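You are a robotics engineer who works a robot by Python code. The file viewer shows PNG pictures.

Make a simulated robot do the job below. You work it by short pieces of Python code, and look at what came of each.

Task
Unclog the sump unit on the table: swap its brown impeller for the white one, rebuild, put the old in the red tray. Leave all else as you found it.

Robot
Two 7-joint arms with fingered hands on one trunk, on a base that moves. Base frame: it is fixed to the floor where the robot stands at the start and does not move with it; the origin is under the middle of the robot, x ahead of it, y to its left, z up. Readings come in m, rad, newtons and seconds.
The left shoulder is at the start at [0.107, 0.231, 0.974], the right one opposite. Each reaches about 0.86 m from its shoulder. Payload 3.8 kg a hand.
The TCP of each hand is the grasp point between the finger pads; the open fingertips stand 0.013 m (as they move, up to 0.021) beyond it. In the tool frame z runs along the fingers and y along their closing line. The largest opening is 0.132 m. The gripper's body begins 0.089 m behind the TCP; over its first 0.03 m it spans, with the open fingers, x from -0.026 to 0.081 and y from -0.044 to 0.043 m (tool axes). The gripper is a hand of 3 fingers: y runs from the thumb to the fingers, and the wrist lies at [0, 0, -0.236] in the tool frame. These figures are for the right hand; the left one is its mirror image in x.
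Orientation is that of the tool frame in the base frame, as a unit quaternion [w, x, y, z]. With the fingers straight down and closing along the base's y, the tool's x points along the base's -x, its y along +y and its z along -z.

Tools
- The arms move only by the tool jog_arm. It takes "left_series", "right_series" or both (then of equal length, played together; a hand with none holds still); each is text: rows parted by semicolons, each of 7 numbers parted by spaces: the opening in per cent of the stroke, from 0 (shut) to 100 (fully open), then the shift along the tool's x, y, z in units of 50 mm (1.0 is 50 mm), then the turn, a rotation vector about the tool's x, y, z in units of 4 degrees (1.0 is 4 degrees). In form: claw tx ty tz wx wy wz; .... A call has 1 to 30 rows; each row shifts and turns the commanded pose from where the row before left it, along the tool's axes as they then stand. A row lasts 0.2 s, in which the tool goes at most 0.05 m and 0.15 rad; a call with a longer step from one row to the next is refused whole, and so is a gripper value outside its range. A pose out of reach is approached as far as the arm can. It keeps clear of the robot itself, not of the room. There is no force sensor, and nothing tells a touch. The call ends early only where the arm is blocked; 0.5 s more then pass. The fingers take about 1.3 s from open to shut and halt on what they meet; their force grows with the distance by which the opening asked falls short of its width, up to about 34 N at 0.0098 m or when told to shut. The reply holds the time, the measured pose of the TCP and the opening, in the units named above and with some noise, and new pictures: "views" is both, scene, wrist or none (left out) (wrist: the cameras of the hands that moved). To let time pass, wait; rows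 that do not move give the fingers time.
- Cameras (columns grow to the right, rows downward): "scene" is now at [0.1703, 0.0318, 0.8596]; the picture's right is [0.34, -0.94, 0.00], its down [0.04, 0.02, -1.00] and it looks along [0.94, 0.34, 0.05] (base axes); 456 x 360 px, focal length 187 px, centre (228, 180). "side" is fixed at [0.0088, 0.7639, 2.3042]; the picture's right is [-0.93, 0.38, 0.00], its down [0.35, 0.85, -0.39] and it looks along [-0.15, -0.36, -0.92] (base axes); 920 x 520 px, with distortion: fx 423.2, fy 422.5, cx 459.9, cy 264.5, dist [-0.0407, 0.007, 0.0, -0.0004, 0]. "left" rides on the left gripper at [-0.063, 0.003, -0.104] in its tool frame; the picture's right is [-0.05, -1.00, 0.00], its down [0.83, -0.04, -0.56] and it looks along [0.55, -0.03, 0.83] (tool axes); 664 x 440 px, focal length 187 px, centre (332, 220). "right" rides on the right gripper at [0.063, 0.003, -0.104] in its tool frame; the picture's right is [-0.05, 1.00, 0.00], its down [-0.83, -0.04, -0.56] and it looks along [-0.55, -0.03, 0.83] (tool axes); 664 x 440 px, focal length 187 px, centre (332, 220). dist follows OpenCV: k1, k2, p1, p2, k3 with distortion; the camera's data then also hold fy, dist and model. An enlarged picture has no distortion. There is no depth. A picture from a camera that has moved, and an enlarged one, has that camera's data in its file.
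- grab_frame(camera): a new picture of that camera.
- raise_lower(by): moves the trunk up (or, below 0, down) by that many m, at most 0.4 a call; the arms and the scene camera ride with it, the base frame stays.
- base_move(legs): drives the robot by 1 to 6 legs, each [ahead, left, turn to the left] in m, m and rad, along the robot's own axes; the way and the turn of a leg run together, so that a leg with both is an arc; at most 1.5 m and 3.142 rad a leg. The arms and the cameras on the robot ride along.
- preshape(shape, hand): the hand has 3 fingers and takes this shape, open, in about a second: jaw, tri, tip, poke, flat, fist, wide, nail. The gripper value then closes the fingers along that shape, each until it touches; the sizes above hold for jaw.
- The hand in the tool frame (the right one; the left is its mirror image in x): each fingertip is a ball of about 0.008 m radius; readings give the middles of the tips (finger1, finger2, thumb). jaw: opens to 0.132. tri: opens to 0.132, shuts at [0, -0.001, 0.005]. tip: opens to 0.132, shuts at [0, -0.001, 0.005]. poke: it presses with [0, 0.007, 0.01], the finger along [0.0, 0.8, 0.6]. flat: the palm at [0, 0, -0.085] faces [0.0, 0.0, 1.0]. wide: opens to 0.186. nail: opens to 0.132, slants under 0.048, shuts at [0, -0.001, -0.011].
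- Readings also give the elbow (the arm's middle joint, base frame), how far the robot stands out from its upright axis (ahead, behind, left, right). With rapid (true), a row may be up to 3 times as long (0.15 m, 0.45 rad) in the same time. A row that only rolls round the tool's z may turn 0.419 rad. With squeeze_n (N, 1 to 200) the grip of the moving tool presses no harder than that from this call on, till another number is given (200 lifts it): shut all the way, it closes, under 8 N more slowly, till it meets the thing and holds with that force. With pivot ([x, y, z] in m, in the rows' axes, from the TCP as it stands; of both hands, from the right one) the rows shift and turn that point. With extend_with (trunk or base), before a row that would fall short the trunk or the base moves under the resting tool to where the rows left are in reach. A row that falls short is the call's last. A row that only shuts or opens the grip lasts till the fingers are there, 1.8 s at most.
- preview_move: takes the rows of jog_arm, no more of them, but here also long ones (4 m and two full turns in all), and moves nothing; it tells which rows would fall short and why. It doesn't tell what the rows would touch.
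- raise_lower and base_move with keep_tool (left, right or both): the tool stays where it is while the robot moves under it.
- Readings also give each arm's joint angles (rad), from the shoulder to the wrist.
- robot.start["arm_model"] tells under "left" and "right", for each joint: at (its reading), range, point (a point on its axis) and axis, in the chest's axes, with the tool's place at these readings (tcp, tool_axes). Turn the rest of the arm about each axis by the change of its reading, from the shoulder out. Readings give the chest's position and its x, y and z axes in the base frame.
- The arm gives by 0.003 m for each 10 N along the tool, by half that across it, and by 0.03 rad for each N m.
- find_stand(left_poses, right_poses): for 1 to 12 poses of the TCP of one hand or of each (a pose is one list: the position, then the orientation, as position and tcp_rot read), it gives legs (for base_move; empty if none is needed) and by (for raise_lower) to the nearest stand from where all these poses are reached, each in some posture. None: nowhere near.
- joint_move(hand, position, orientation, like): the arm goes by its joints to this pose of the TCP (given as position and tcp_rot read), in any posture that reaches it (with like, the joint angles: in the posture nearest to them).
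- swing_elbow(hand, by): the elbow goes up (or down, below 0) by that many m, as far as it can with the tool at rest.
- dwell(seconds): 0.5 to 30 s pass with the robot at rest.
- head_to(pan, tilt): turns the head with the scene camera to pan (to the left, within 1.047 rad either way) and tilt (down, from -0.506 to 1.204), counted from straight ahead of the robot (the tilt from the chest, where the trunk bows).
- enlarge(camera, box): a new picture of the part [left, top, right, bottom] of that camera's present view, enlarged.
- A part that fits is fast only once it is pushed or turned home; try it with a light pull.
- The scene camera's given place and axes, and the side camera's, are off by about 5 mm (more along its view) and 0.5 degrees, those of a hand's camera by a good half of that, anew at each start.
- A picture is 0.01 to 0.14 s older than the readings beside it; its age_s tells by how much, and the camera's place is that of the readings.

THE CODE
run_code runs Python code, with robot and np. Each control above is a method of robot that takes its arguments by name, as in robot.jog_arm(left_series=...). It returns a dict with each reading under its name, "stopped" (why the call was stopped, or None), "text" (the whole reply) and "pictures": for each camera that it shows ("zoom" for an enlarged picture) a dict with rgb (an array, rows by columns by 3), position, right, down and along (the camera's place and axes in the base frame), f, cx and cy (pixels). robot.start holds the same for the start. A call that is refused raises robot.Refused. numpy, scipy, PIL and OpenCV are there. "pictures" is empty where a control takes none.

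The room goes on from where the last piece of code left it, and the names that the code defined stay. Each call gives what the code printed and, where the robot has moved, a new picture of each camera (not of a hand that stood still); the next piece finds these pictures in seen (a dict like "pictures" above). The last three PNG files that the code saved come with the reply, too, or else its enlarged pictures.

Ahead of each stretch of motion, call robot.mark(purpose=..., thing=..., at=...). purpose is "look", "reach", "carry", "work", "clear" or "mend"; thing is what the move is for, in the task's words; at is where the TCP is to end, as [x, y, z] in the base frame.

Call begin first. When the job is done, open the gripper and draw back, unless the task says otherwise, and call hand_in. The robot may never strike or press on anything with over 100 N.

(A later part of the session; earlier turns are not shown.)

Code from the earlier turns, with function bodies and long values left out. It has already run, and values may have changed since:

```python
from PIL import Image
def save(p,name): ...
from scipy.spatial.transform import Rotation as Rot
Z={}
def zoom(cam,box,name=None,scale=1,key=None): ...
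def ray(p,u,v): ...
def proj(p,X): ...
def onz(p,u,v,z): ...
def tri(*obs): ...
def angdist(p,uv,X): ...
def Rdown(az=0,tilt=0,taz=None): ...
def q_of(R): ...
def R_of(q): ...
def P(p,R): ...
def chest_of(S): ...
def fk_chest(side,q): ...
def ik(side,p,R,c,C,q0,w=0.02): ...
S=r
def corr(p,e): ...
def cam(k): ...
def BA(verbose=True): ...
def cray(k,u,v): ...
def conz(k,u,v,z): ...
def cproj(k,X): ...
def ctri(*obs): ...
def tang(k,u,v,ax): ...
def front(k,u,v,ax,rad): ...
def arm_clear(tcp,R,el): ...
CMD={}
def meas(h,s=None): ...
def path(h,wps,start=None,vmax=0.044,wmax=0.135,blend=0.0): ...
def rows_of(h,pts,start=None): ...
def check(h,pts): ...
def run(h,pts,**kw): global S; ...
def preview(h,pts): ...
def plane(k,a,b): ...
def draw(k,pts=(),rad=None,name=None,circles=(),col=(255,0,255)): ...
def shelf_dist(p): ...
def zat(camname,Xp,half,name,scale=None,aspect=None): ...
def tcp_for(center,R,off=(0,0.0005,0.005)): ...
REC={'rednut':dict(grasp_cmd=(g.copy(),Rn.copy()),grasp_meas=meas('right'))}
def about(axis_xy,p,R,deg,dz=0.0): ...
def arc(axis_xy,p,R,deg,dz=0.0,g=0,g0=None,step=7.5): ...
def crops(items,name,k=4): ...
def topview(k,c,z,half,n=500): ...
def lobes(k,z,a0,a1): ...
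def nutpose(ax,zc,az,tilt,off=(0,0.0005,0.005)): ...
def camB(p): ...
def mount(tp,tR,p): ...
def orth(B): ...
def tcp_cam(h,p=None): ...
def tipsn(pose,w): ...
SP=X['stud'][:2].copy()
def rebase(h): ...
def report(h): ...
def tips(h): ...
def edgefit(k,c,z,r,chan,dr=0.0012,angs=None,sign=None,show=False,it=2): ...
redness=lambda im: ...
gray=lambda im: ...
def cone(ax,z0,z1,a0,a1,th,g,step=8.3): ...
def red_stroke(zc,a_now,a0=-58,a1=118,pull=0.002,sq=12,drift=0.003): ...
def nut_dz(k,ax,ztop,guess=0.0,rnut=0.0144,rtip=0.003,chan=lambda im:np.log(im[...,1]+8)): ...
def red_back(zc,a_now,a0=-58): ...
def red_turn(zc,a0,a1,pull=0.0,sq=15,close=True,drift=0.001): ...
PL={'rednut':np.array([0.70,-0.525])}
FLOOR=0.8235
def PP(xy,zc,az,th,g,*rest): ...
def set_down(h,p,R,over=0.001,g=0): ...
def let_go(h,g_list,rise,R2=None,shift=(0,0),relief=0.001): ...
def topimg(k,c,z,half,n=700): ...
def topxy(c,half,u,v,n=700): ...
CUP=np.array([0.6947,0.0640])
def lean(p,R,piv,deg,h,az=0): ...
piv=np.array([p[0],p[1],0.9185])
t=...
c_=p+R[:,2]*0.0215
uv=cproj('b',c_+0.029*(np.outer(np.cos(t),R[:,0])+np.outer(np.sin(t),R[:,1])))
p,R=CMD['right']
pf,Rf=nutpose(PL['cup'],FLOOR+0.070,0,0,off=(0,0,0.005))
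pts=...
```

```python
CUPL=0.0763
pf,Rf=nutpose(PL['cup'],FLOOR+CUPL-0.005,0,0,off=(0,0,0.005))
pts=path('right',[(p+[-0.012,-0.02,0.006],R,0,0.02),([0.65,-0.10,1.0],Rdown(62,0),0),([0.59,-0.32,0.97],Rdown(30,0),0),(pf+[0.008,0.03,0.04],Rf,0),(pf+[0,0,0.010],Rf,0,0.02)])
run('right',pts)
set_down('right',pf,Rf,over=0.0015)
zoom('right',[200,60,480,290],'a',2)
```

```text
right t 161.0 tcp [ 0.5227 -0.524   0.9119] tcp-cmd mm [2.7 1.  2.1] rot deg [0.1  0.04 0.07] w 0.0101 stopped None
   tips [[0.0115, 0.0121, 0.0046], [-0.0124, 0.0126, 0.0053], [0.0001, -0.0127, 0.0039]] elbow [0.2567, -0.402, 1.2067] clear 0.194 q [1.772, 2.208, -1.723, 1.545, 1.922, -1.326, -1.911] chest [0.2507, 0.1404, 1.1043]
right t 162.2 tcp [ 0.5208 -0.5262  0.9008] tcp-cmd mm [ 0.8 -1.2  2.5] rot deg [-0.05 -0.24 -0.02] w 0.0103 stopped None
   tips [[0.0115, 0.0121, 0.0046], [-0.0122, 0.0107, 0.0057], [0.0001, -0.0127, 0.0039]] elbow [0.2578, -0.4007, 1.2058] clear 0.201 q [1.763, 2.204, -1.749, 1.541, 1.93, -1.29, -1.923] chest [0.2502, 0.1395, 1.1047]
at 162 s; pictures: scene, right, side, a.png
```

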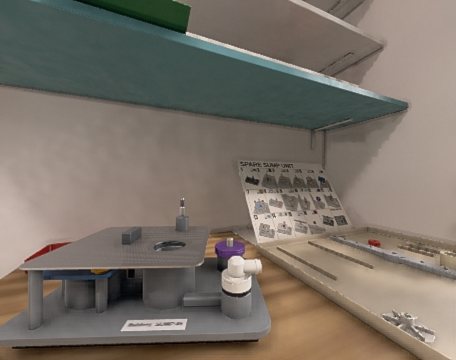

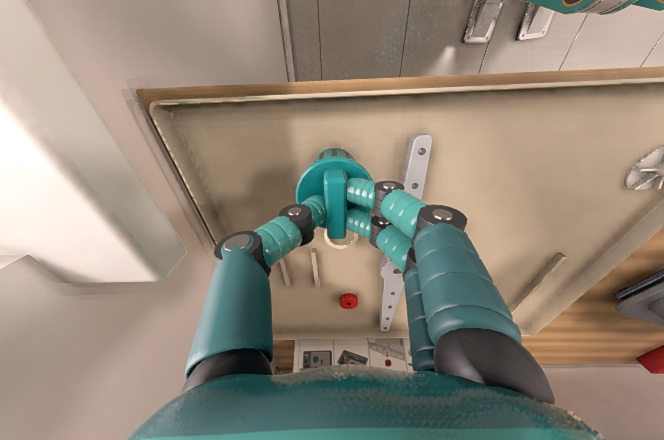

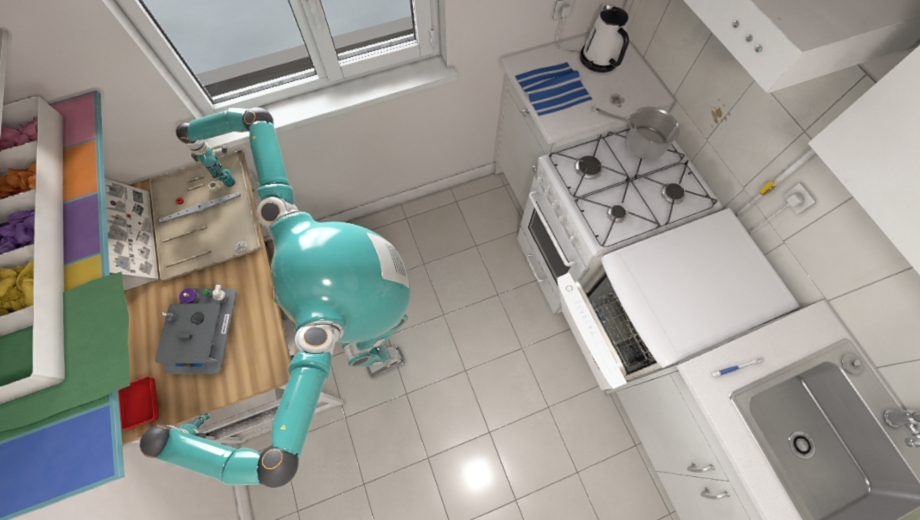

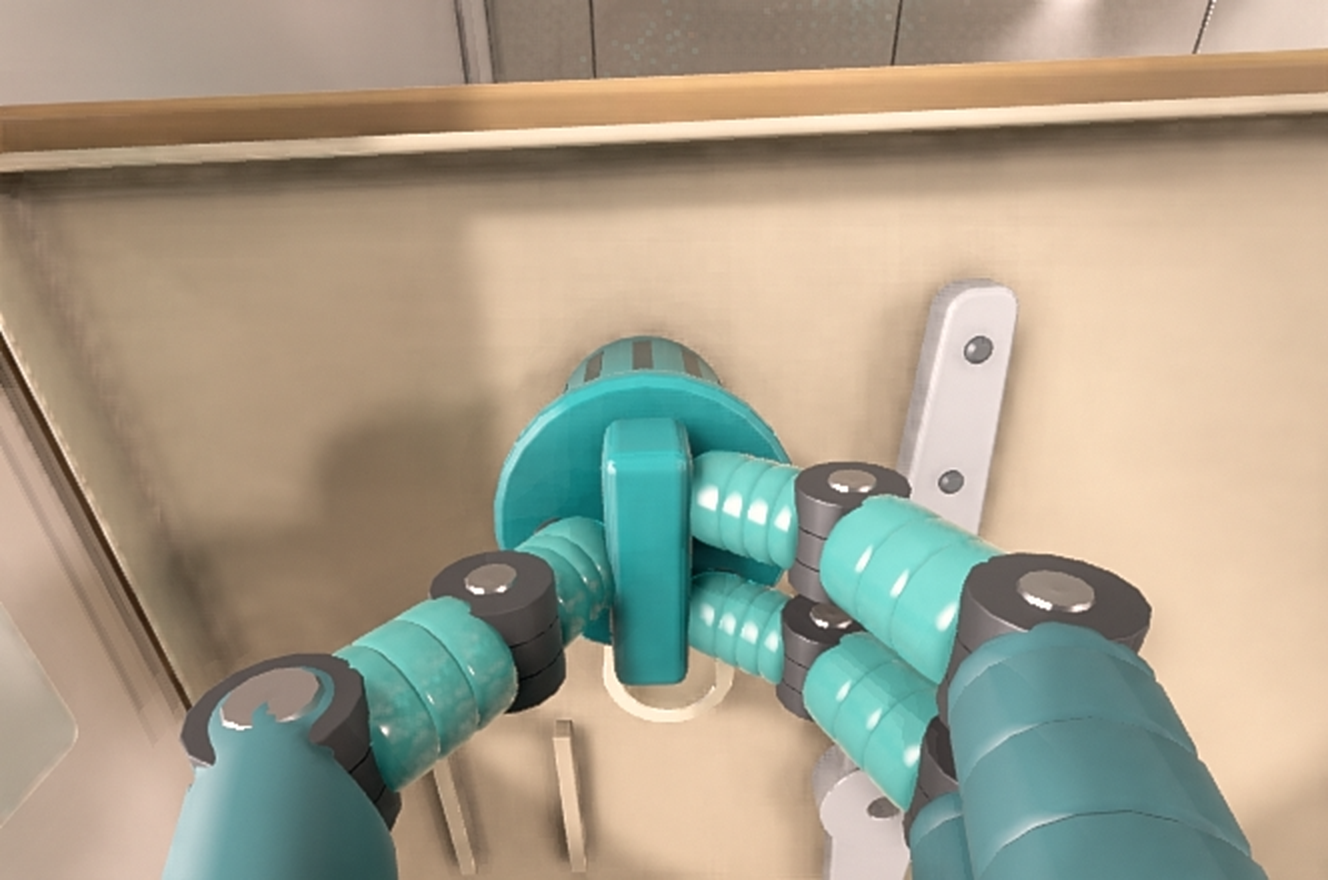

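```python
robot.mark(purpose='clear',thing='teal filter cup of the sump unit',at=(pf+[0,0,0.04]).tolist())
let_go('right',[9,15,24],0.04,relief=0.002)
zat('right',[*PL['cup'],0.89],90,'cup0')
PH=np.array([0.7400,0.1158]); AZP=-21.5
gp=nutpose(PH,0.931,AZP,2,off=(0,-0.0005,0.005))
robot.mark(purpose='reach',thing='filter plate of the sump unit',at=gp[0].tolist())
rebase('right')
pts=path('right',[PP([0.60,-0.28],0.96,-8,3,26),PP([0.685,0.0],0.968,-17,3,26),PP(PH+[-0.02,-0.012],0.962,AZP,2,26),PP(PH,0.948,AZP,2,25,0.015)])
check('right',pts); run('right',pts); print(tips('right'))
zat('right',[*PH,0.93],150,'c'); draw('c',tips('right'),0.008)
zoom('scene',[10,195,220,300],'pl_b0',3)
```

```text
right t 164.3 tcp [ 0.5211 -0.5272  0.9375] tcp-cmd mm [ 1.1 -2.2 -0.8] rot deg [-0.02 -0.1  -0.02] w 0.0332 stopped None
   tips [[0.0121, 0.0239, 0.005], [-0.0117, 0.0227, 0.0053], [-0.0007, -0.0253, 0.0036]] elbow [0.2506, -0.4007, 1.2075] clear 0.185 q [1.826, 2.227, -1.682, 1.524, 1.897, -1.421, -1.916] chest [0.2501, 0.14, 1.1053]
rows 18 shelf clearance 0.018 at row 15 ik err 0.0000 q [ 2.11  0.75 -1.4   1.53  1.76 -1.55  0.04] elbow [ 0.607 -0.153  1.188]
right t 168.4 tcp [0.737  0.118  0.9493] tcp-cmd mm [-2.7  2.6 -3.7] rot deg [-0.11 -0.05  0.27] w 0.0332 stopped None
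   tips [[0.0123, 0.0247, 0.0063], [-0.0122, 0.025, 0.0053], [-0.0007, -0.0253, 0.0036]] elbow [0.6078, -0.1556, 1.1861] clear 0.029 q [2.108, 0.744, -1.395, 1.539, 1.751, -1.552, 0.052] chest [0.2502, 0.14, 1.1048]
[[0.7347 0.1454 0.9425]
 [0.7576 0.1368 0.9444]
 [0.7286 0.0941 0.9457]]
at 168 s; pictures: scene, right, side, cup0.png, c.png, pl_b0.png
```

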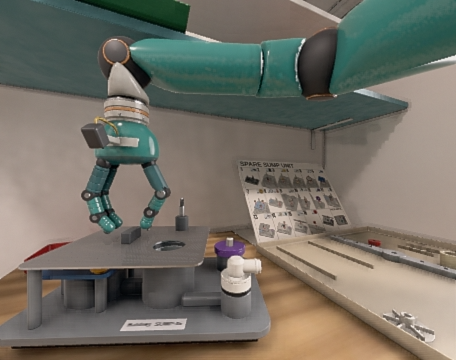

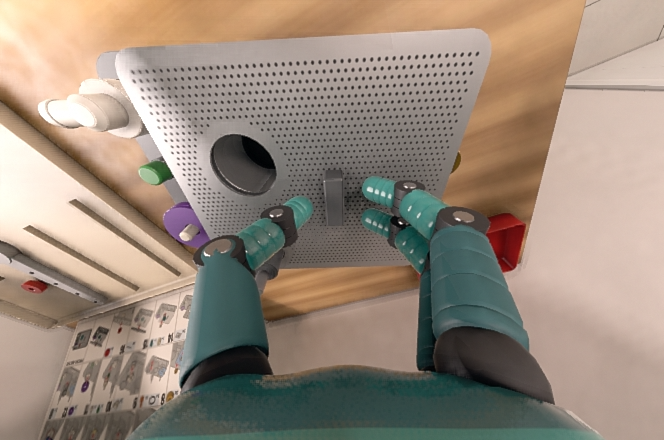

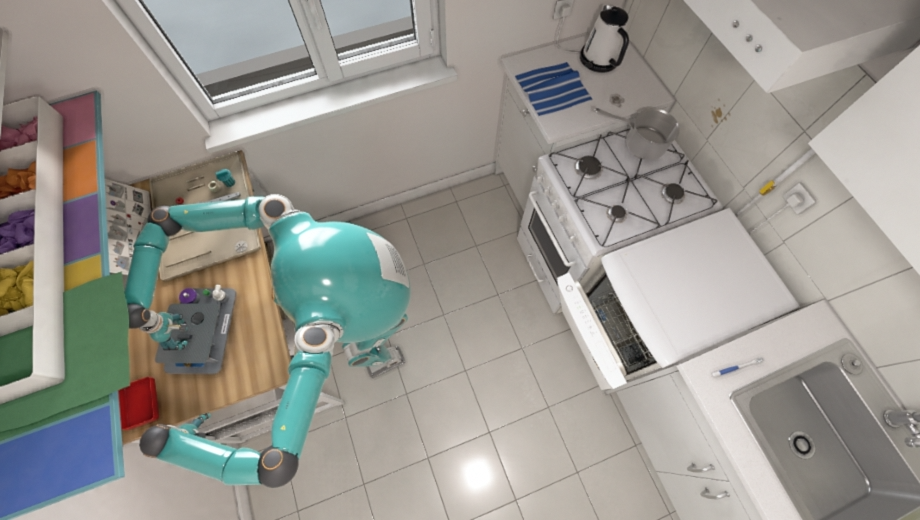

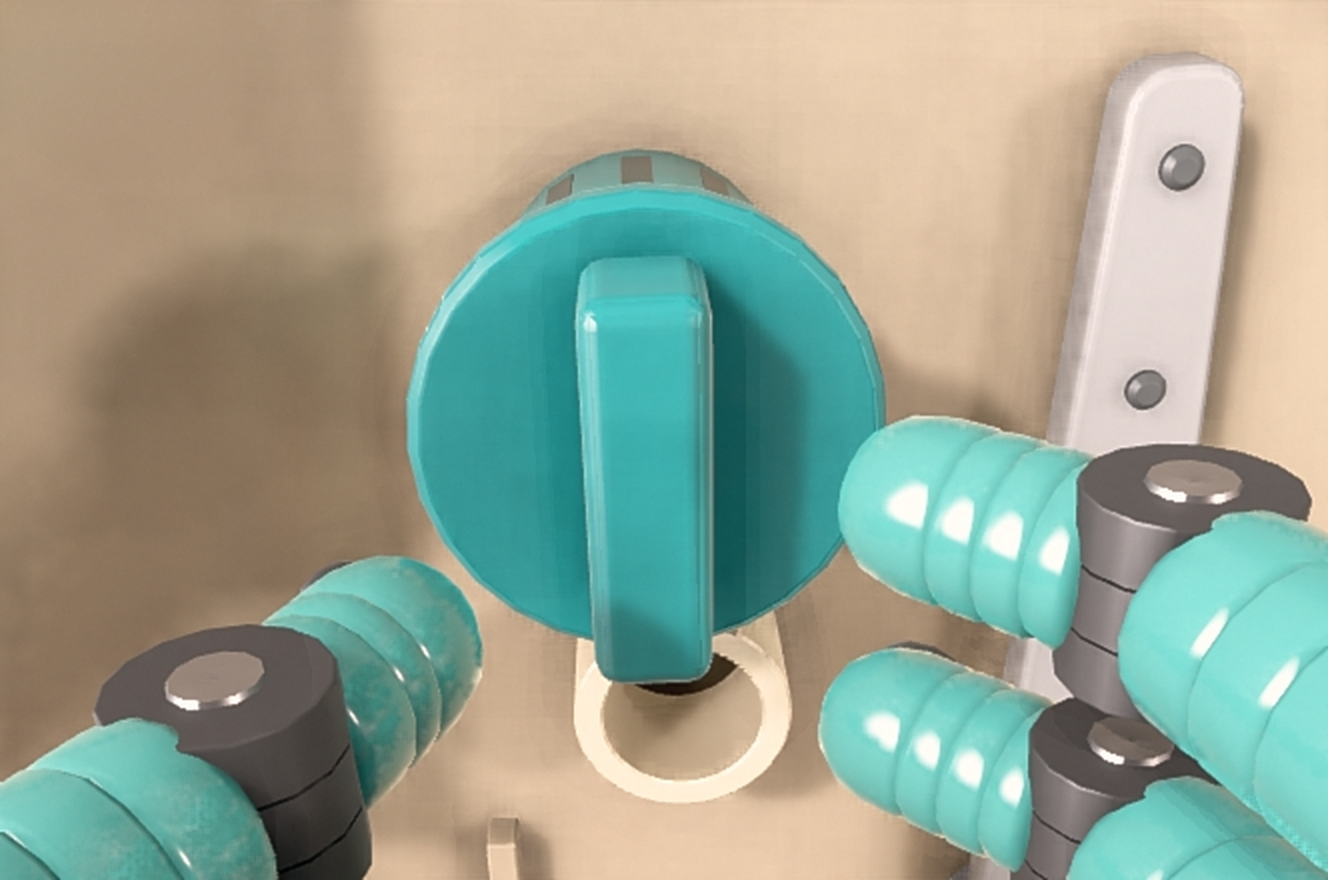

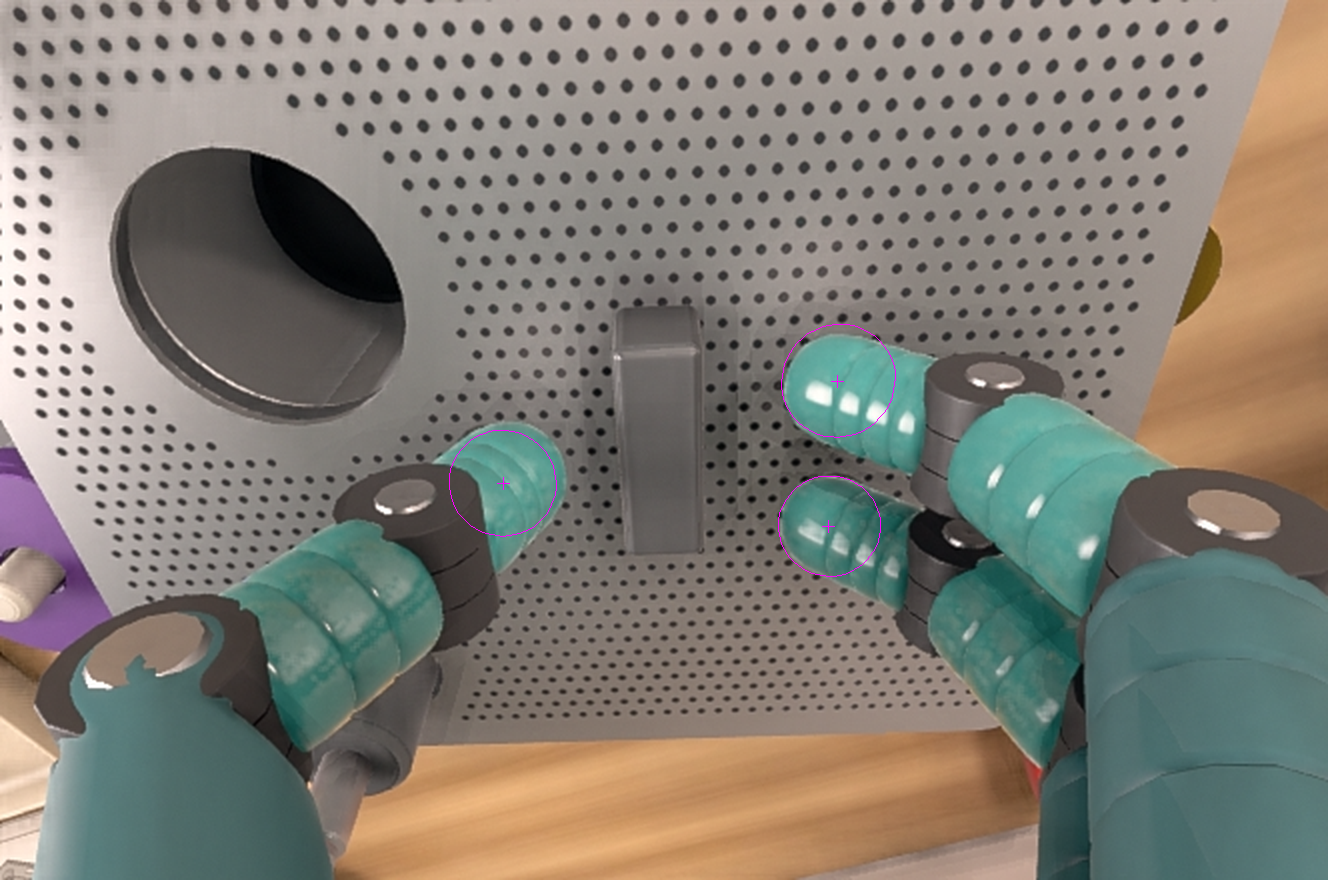

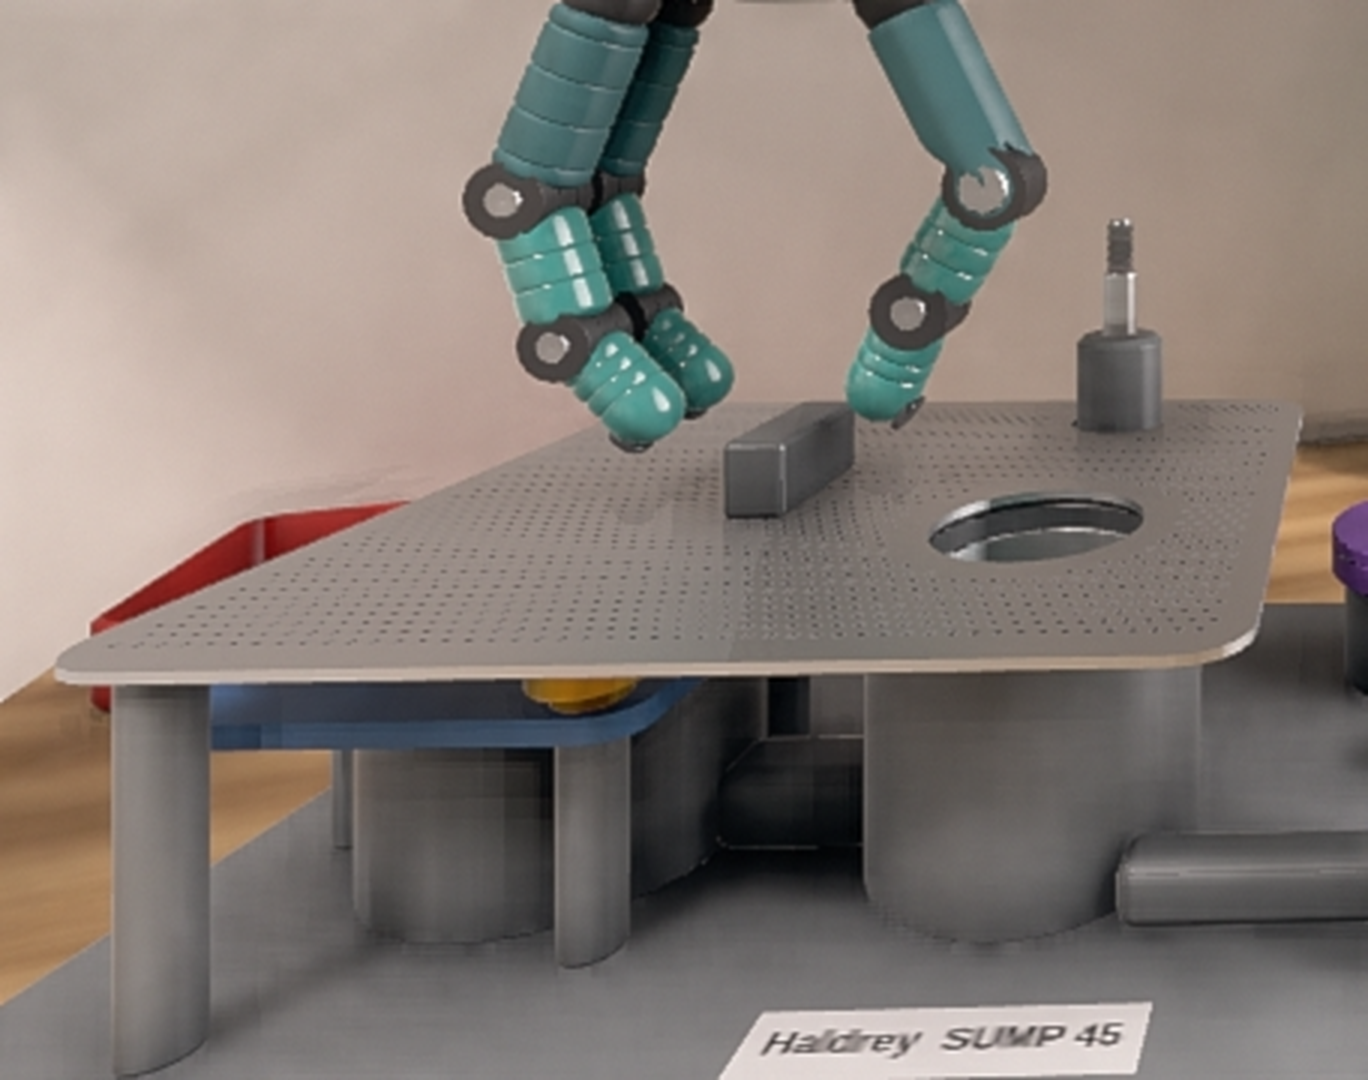

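```python
cs4=np.array([conz('c',u,v,0.936)[:2] for u,v in [(614,352),(702,350),(702,552),(626,553)]]); hc=cs4.mean(0); d=(cs4[2]+cs4[3]-cs4[0]-cs4[1]); print(cs4,hc,np.degrees(np.arctan2(d[1],d[0])))
PL['cup']=conz('cup0',647,420,FLOOR+0.0585)[:2]; print(PL['cup'])
rebase('right')
p,R=nutpose(hc,0.9315,AZP,2,off=(0,-0.0005,0.005))
run('right',path('right',[(p+[0,0,0.005],R,21,0.01),(p,R,19,0.005)])+[(p,R,0)],squeeze_n=25); print(tips('right'))
REC['plate']=dict(grasp=tcp_cam('right'),cmd=(p.copy(),R.copy()))
zoom('right',[110,20,520,290],'pl_g',2)
robot.mark(purpose='carry',thing='filter plate of the sump unit',at=[0.735,-0.278,0.85])
run('right',path('right',[(p+[0,0,0.008],R,0,0.003),(p+[0,0,0.016],R,0,0.004)]))
zoom('scene',[10,195,220,300],'b',3)
```

```text
[[0.72   0.1165]
 [0.725  0.1286]
 [0.7604 0.1143]
 [0.7551 0.102 ]] [0.7401 0.1154] -22.190130974992694
[ 0.5205 -0.5266]
right t 170.3 tcp [0.7406 0.1149 0.9377] tcp-cmd mm [ 0.4 -1.   1.2] rot deg [-0.17 -0.06 -0.22] w 0.0108 stopped None
   tips [[0.012, 0.0122, 0.0053], [-0.0119, 0.012, 0.005], [0.0006, -0.0132, 0.0037]] elbow [0.6111, -0.1539, 1.1782] clear 0.040 q [2.086, 0.745, -1.403, 1.539, 1.733, -1.536, 0.054] chest [0.2505, 0.1402, 1.1049]
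[[0.7341 0.1306 0.9319]
 [0.7562 0.1216 0.9331]
 [0.7353 0.1028 0.934 ]]
right t 171.8 tcp [0.7412 0.1142 0.9538] tcp-cmd mm [ 1.1 -1.7  1.3] rot deg [ 0.01 -0.11 -0.26] w 0.0111 stopped None
   tips [[0.012, 0.0122, 0.0053], [-0.0119, 0.012, 0.005], [-0.0001, -0.0133, 0.0025]] elbow [0.6101, -0.1545, 1.1845] clear 0.024 q [2.107, 0.749, -1.386, 1.529, 1.751, -1.564, 0.045] chest [0.2505, 0.1402, 1.1049]
at 172 s; pictures: scene, right, side, pl_g.png, b.png
```

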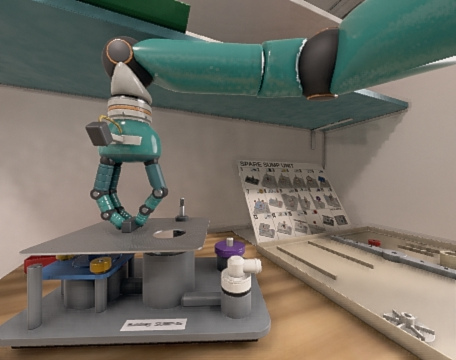

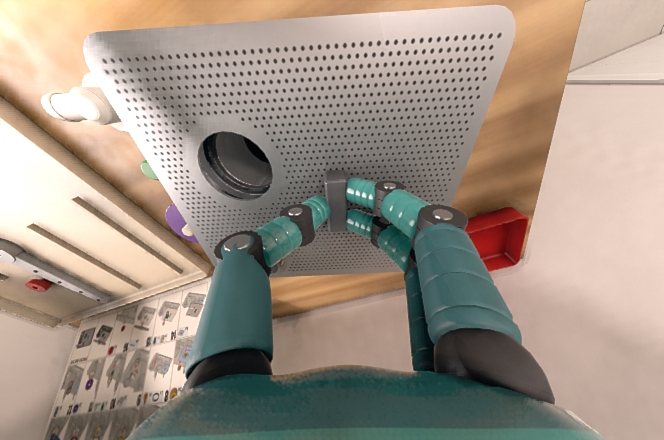

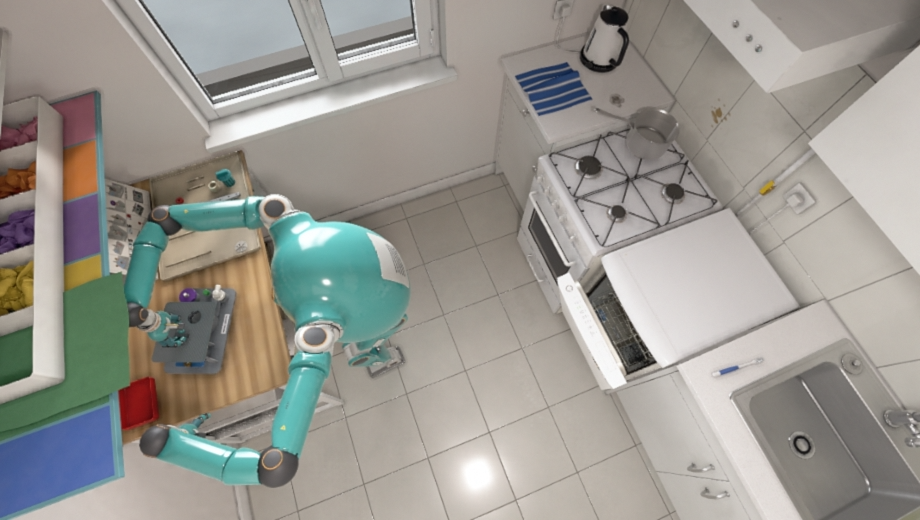

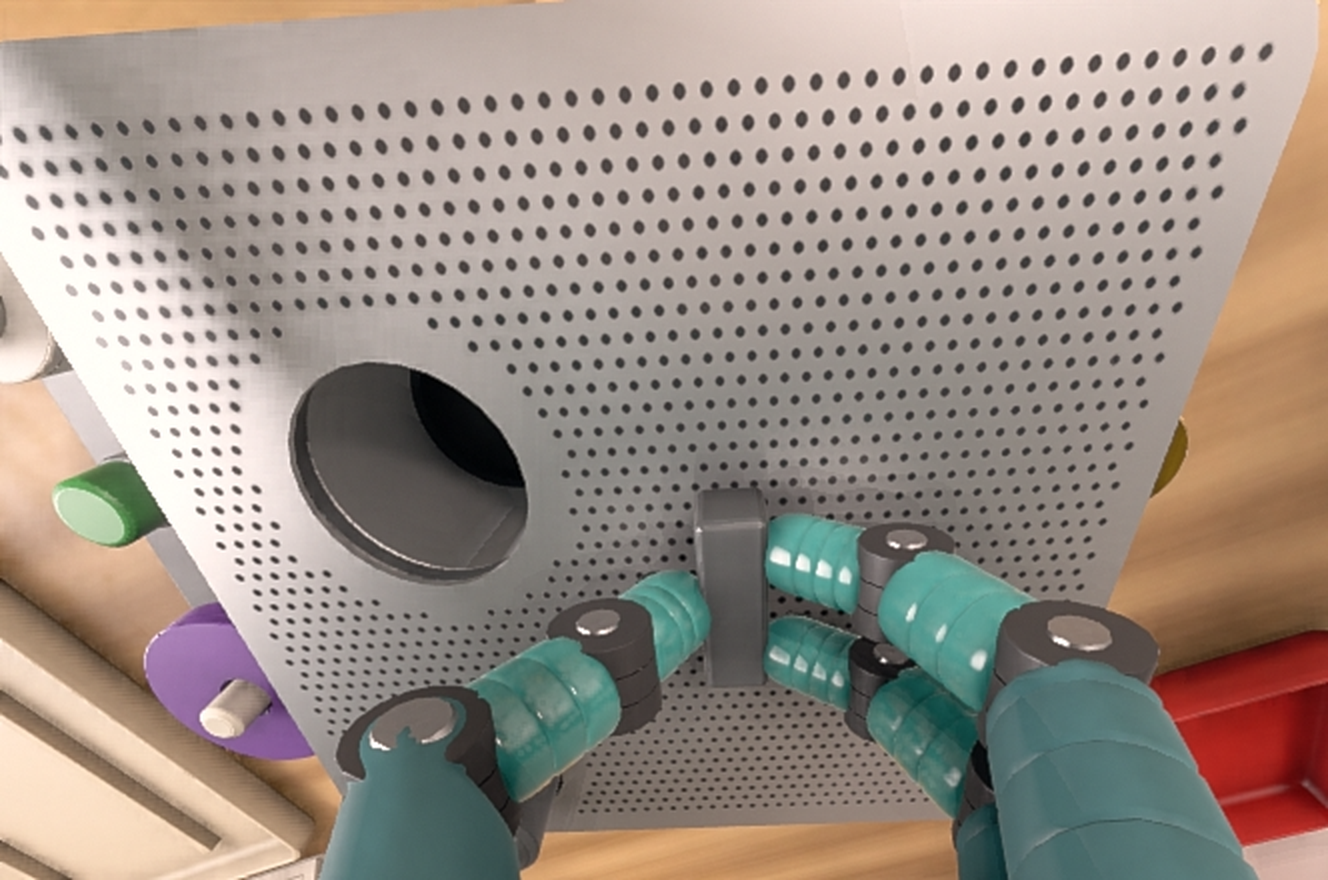

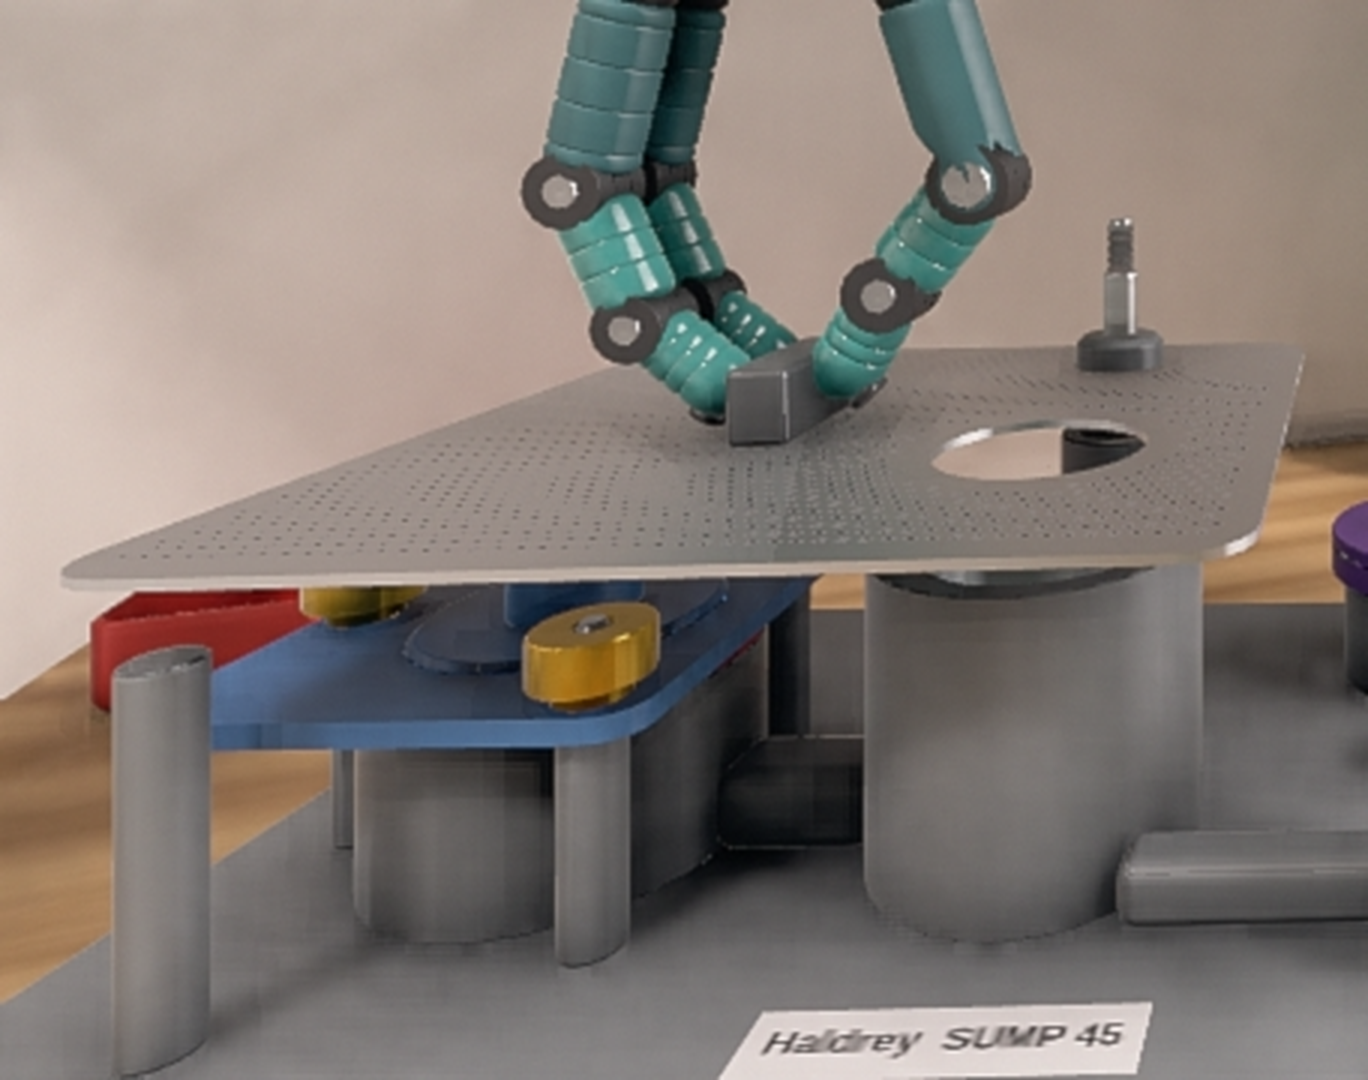

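```python
for c in ['right','scene','side']:
    p=dict(robot.grab_frame(camera=c)['pictures'][c],cam=c); Z['n_'+c]=p
    im=Image.fromarray(p['rgb']); s={'right':2,'scene':2.6,'side':1.4}[c]
    im.resize((int(im.width*s),int(im.height*s)),Image.LANCZOS).save('n_'+c+'.png')
print(tcp_cam('right')); print(REC['plate']); print(S['text'])
```

```text
(array([0.7412, 0.1142, 0.9538]), array([[-0.9281,  0.3707,  0.0343],
       [ 0.3705,  0.9288, -0.0128],
       [-0.0366,  0.0009, -0.9993]]))
{'grasp': (array([0.7406, 0.1149, 0.9377]), array([[-0.9284,  0.37  ,  0.0335],
       [ 0.3697,  0.929 , -0.0159],
       [-0.037 , -0.0024, -0.9993]])), 'cmd': (array([0.7401, 0.1159, 0.9365]), array([[-0.9299,  0.3665,  0.0325],
       [ 0.3663,  0.9304, -0.0128],
       [-0.0349,  0.    , -0.9994]]))}
t: 171.8
left_position: [0.6755, 0.4927, 1.002]
left_tcp_rot: [0.0, -0.001, 1.0, 0.001]
left_width: 0.132
left_shape: jaw
left_fingertips: [[-0.0118, 0.0736, 0.0044], [0.0121, 0.0736, 0.0048], [0.0002, -0.0751, 0.0038]]
left_joint angles: [2.372, 1.656, -1.794, 1.873, -1.213, 1.55, -0.923]
left_elbow: [0.4216, 0.6485, 1.2311]
right_position: [0.7406, 0.1137, 0.9534]
right_tcp_rot: [0.018, 0.189, 0.982, -0.003]
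right_width: 0.0111
right_shape: jaw
right_fingertips: [[0.012, 0.0122, 0.0053], [-0.0119, 0.012, 0.005], [-0.0001, -0.0133, 0.0025]]
right_joint angles: [2.107, 0.749, -1.386, 1.529, 1.751, -1.564, 0.045]
right_elbow: [0.6101, -0.1545, 1.1845]
right joints allow a turn about the tool's z of: [2.967, -2.967]
trunk travel left (down, up): [-0.403, 0.078]
robot x, y, heading: [0.2174, 0.1408, 0.0]
stands out: [0.563, 0.28, 0.585, 0.359]
chest position: [0.2505, 0.1402, 1.1049]
chest axes: [[0.9182, 0.0028, -0.3961], [-0.003, 1.0, 0.0], [0.3961, 0.0012, 0.9182]]
head pan, tilt: [-0.422, 0.002]
at 172 s; pictures: n_right.png, n_scene.png, n_side.png
```

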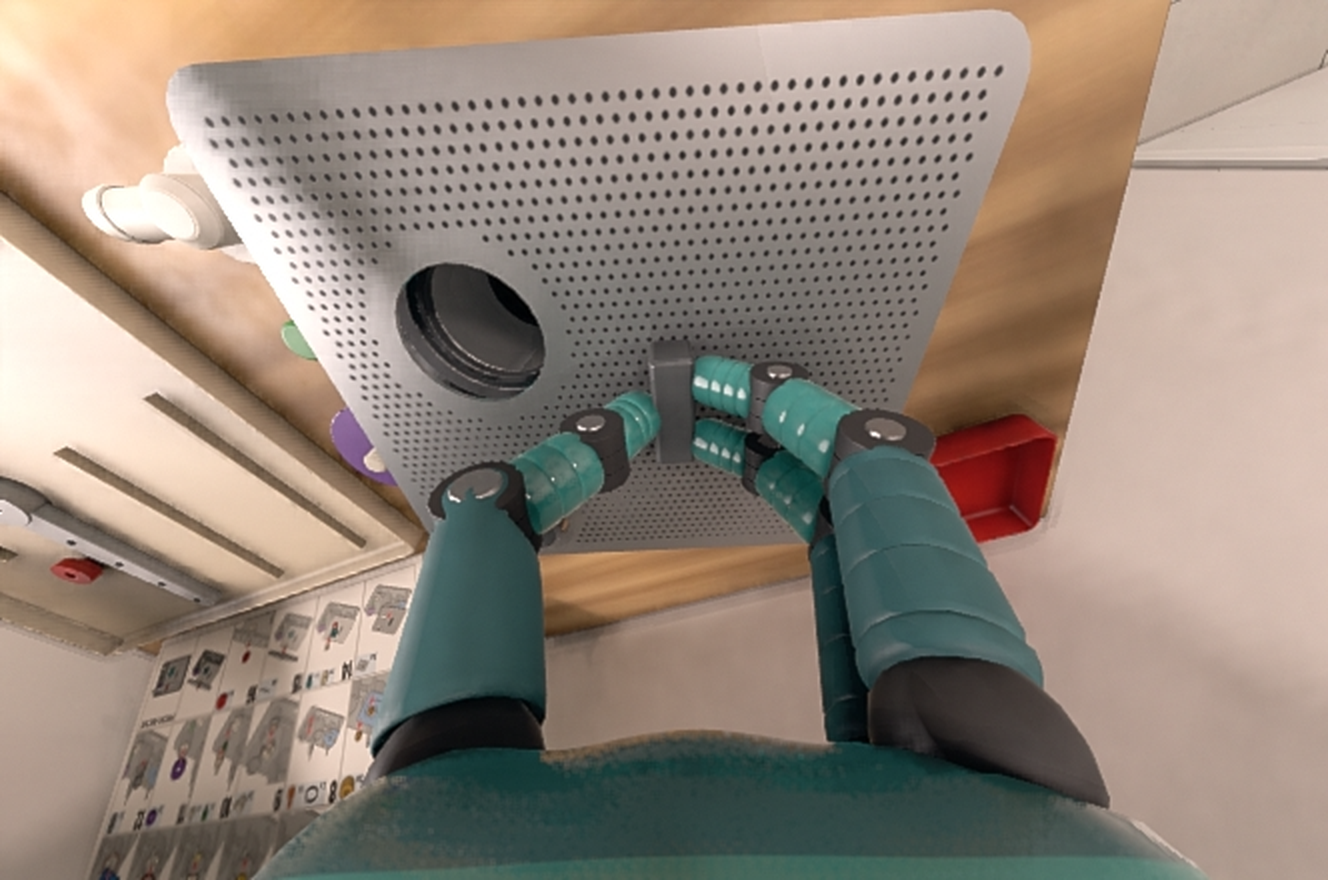

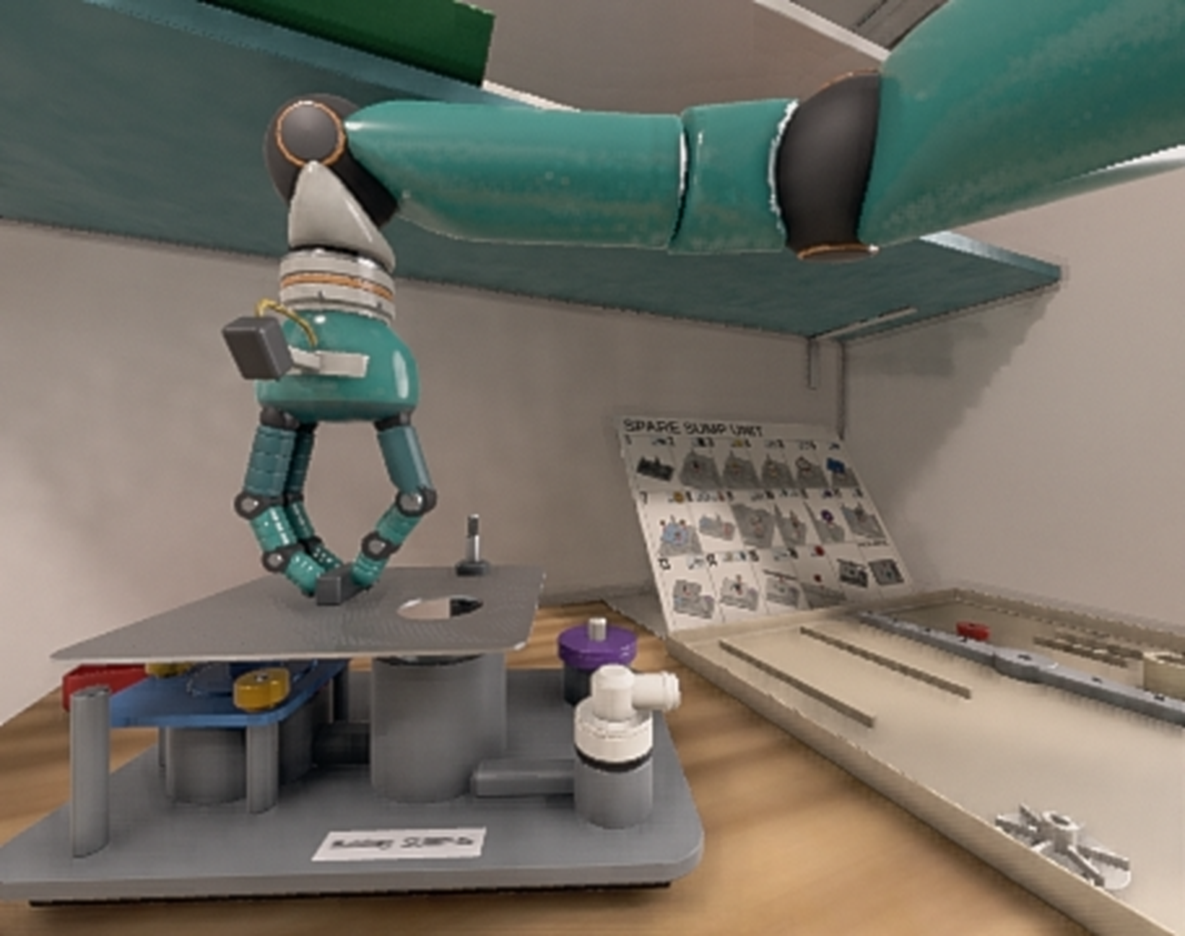

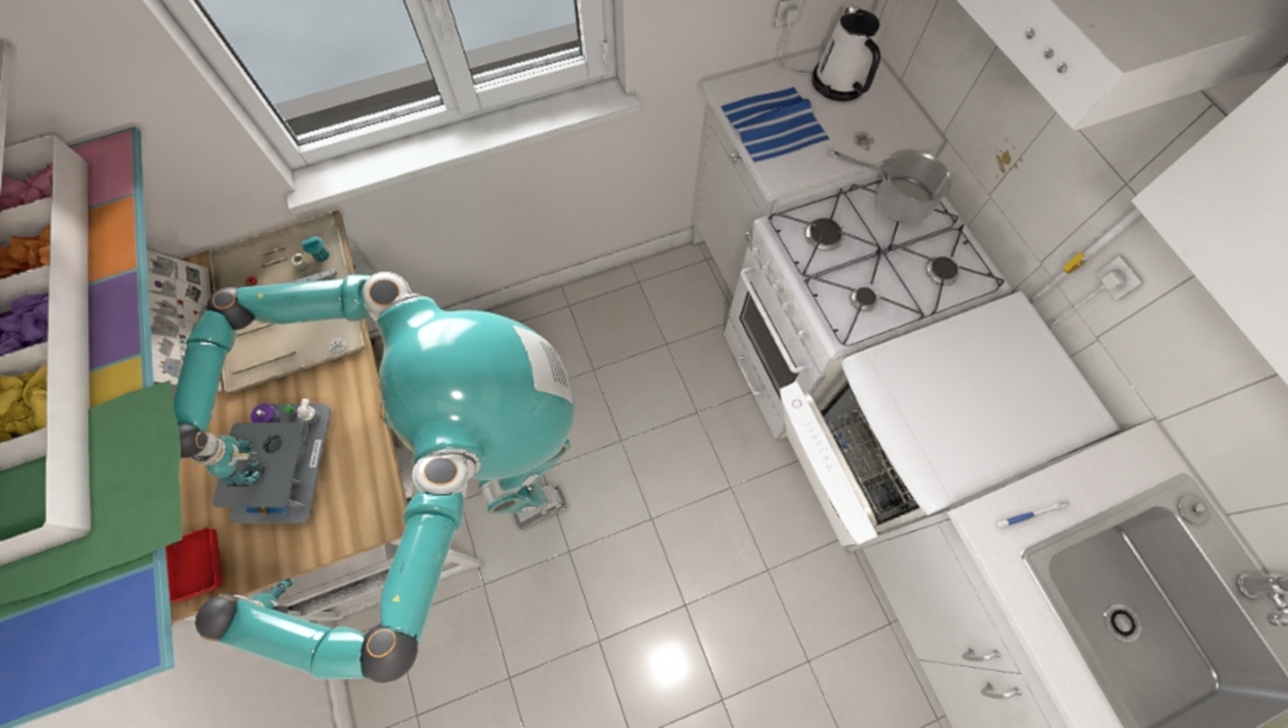

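```python
k='n_right'; pt,Rt=tcp_cam('right',Z[k])
zp=0.9195+0.0161
E={'front':[(300,57),(900,17)],'right':[(190,165),(425,520)],'left':[(1010,130),(915,415)],'back':[(560,552),(800,547)]}
for n,v in E.items():
    P=np.array([conz(k,u/2,w/2,zp) for u,w in v]); print(n,np.round((P-pt)@Rt,4).tolist())
p0,R0=REC['plate']['cmd']
def plate_path():
    W=[]
    W.append((p0+[0,0,0.027],R0,0,0.006))
    for hz,dg in ((0.955,2.5),(0.965,6),(0.975,9),(0.985,11)):
        h=hz-0.9195; W.append((*lean(p0,R0,[SP[0],SP[1],hz],dg,h,-22),0,0.014))
    return W
W=plate_path(); pL,RL=W[-1][:2]; print(pL)
u=np.array([np.cos(np.radians(158)),np.sin(np.radians(158)),0])
W+= [(pL+u*0.03+[0,0,0.001],RL,0,0.02),((0.665,0.0,0.99),Rdown(-17,11),0,0.035),((0.66,-0.13,0.985),Rdown(-8,7),0),((0.70,-0.25,0.94),Rdown(0,2),0),((0.725,-0.285,0.89),Rdown(0,2),0,0.03)]
pts=path('right',W); check('right',pts)
for p,R,g in pts:
    C=p+np.array([[0.089,0.11,0.017],[0.089,-0.105,0.017],[-0.089,0.11,0.017],[-0.089,-0.105,0.017]])@R.T
    print(np.round(p,3),'low',C[:,2].min().round(3),'minx',C[:,0].min().round(3), 'clear %.3f'%arm_clear(p,R,np.array([0.55,-0.3,1.15])))
preview('right',pts)
```

```text
front [[0.0914, -0.081, 0.0148], [0.091, 0.0532, 0.0149]]
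right [[0.0736, -0.1215, 0.0154], [-0.0611, -0.1184, 0.0203]]
left [[0.0703, 0.0867, 0.0157], [-0.0137, 0.0921, 0.0188]]
back [[-0.0882, -0.0602, 0.0213], [-0.0908, 0.0613, 0.0215]]
[0.7382 0.1167 0.9896]
rows 22 shelf clearance 0.011 at row 5 ik err 0.0001 q [ 1.77  1.63 -1.45  1.67  1.76 -1.36 -1.14] elbow [ 0.437 -0.38   1.174]
[0.74  0.116 0.958] low 0.938 minx 0.619 clear 0.020
[0.74  0.116 0.963] low 0.943 minx 0.619 clear 0.014
[0.739 0.116 0.969] low 0.945 minx 0.62 clear 0.012
[0.739 0.116 0.975] low 0.946 minx 0.621 clear 0.015
[0.738 0.117 0.982] low 0.948 minx 0.622 clear 0.017
[0.738 0.117 0.99 ] low 0.953 minx 0.623 clear 0.011
[0.724 0.122 0.99 ] low 0.953 minx 0.609 clear 0.013
[0.71  0.128 0.991] low 0.954 minx 0.595 clear 0.019
[0.699 0.096 0.99 ] low 0.954 minx 0.584 clear 0.024
[0.688 0.064 0.99 ] low 0.955 minx 0.574 clear 0.030
[0.676 0.032 0.99 ] low 0.956 minx 0.564 clear 0.038
[0.665 0.    0.99 ] low 0.956 minx 0.554 clear 0.047
[ 0.663 -0.043  0.988] low 0.956 minx 0.556 clear 0.064
[ 0.662 -0.087  0.987] low 0.957 minx 0.558 clear 0.076
[ 0.66  -0.13   0.985] low 0.957 minx 0.56 clear 0.072
[ 0.67  -0.16   0.974] low 0.948 minx 0.573 clear 0.061
[ 0.68  -0.19   0.962] low 0.938 minx 0.585 clear 0.053
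[ 0.69  -0.22   0.951] low 0.929 minx 0.598 clear 0.049
[ 0.7  -0.25  0.94] low 0.92 minx 0.612 clear 0.048
[ 0.708 -0.262  0.923] low 0.903 minx 0.62 clear 0.060
[ 0.717 -0.273  0.907] low 0.887 minx 0.628 clear 0.073
[ 0.725 -0.285  0.89 ] low 0.87 minx 0.637 clear 0.088
every row is in reach
right fingertips at the last pose, as now bent (base frame): [[0.712, -0.274, 0.886], [0.736, -0.275, 0.887], [0.724, -0.299, 0.888]]
at 172 s; pictures: scene, side
```

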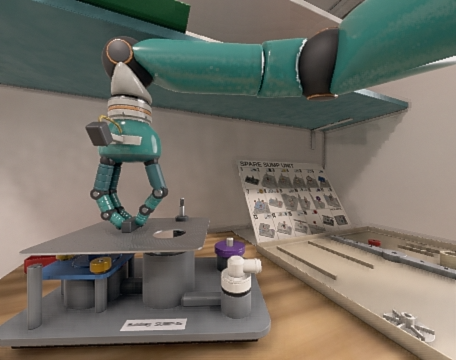

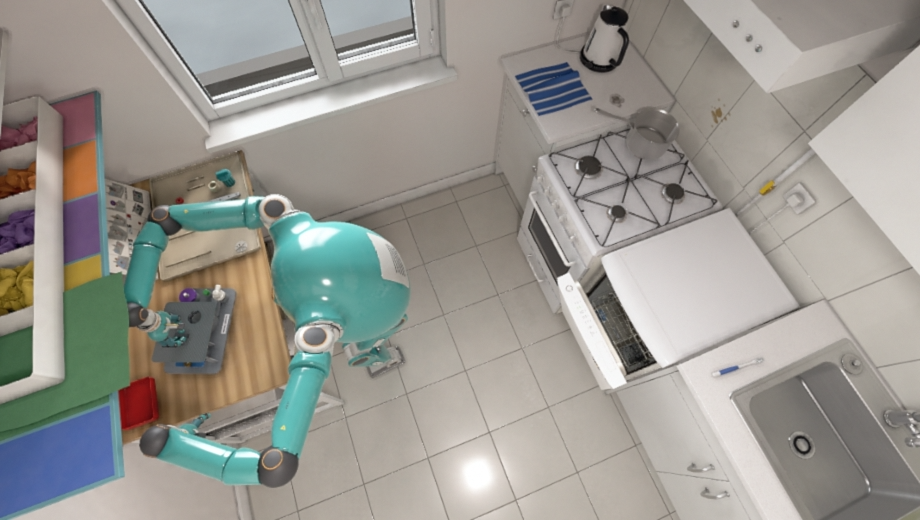

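```python
robot.mark(purpose="carry",thing="filter plate",at=[0.735,-0.278,0.85])
run('right',pts[:6])
zat('scene',np.array([0.76,0.06,0.98]),60,'a')
zat('scene',np.array([0.70,0.12,1.22]),70,'b')
print(tcp_cam('right')[0])
```

```text
right t 173.3 tcp [0.7382 0.1161 0.9903] tcp-cmd mm [-0.  -0.6  0.7] rot deg [ 0.04  0.06 -0.2 ] w 0.0111 stopped None
   tips [[0.012, 0.0122, 0.0053], [-0.0119, 0.012, 0.005], [-0.0001, -0.0133, 0.0025]] elbow [0.6015, -0.1466, 1.2182] clear 0.011 q [2.229, 0.764, -1.421, 1.646, 1.669, -1.587, 0.169] chest [0.2521, 0.1402, 1.103]
[0.7382 0.1161 0.9903]
at 173 s; pictures: scene, right, side, a.png, b.png
```

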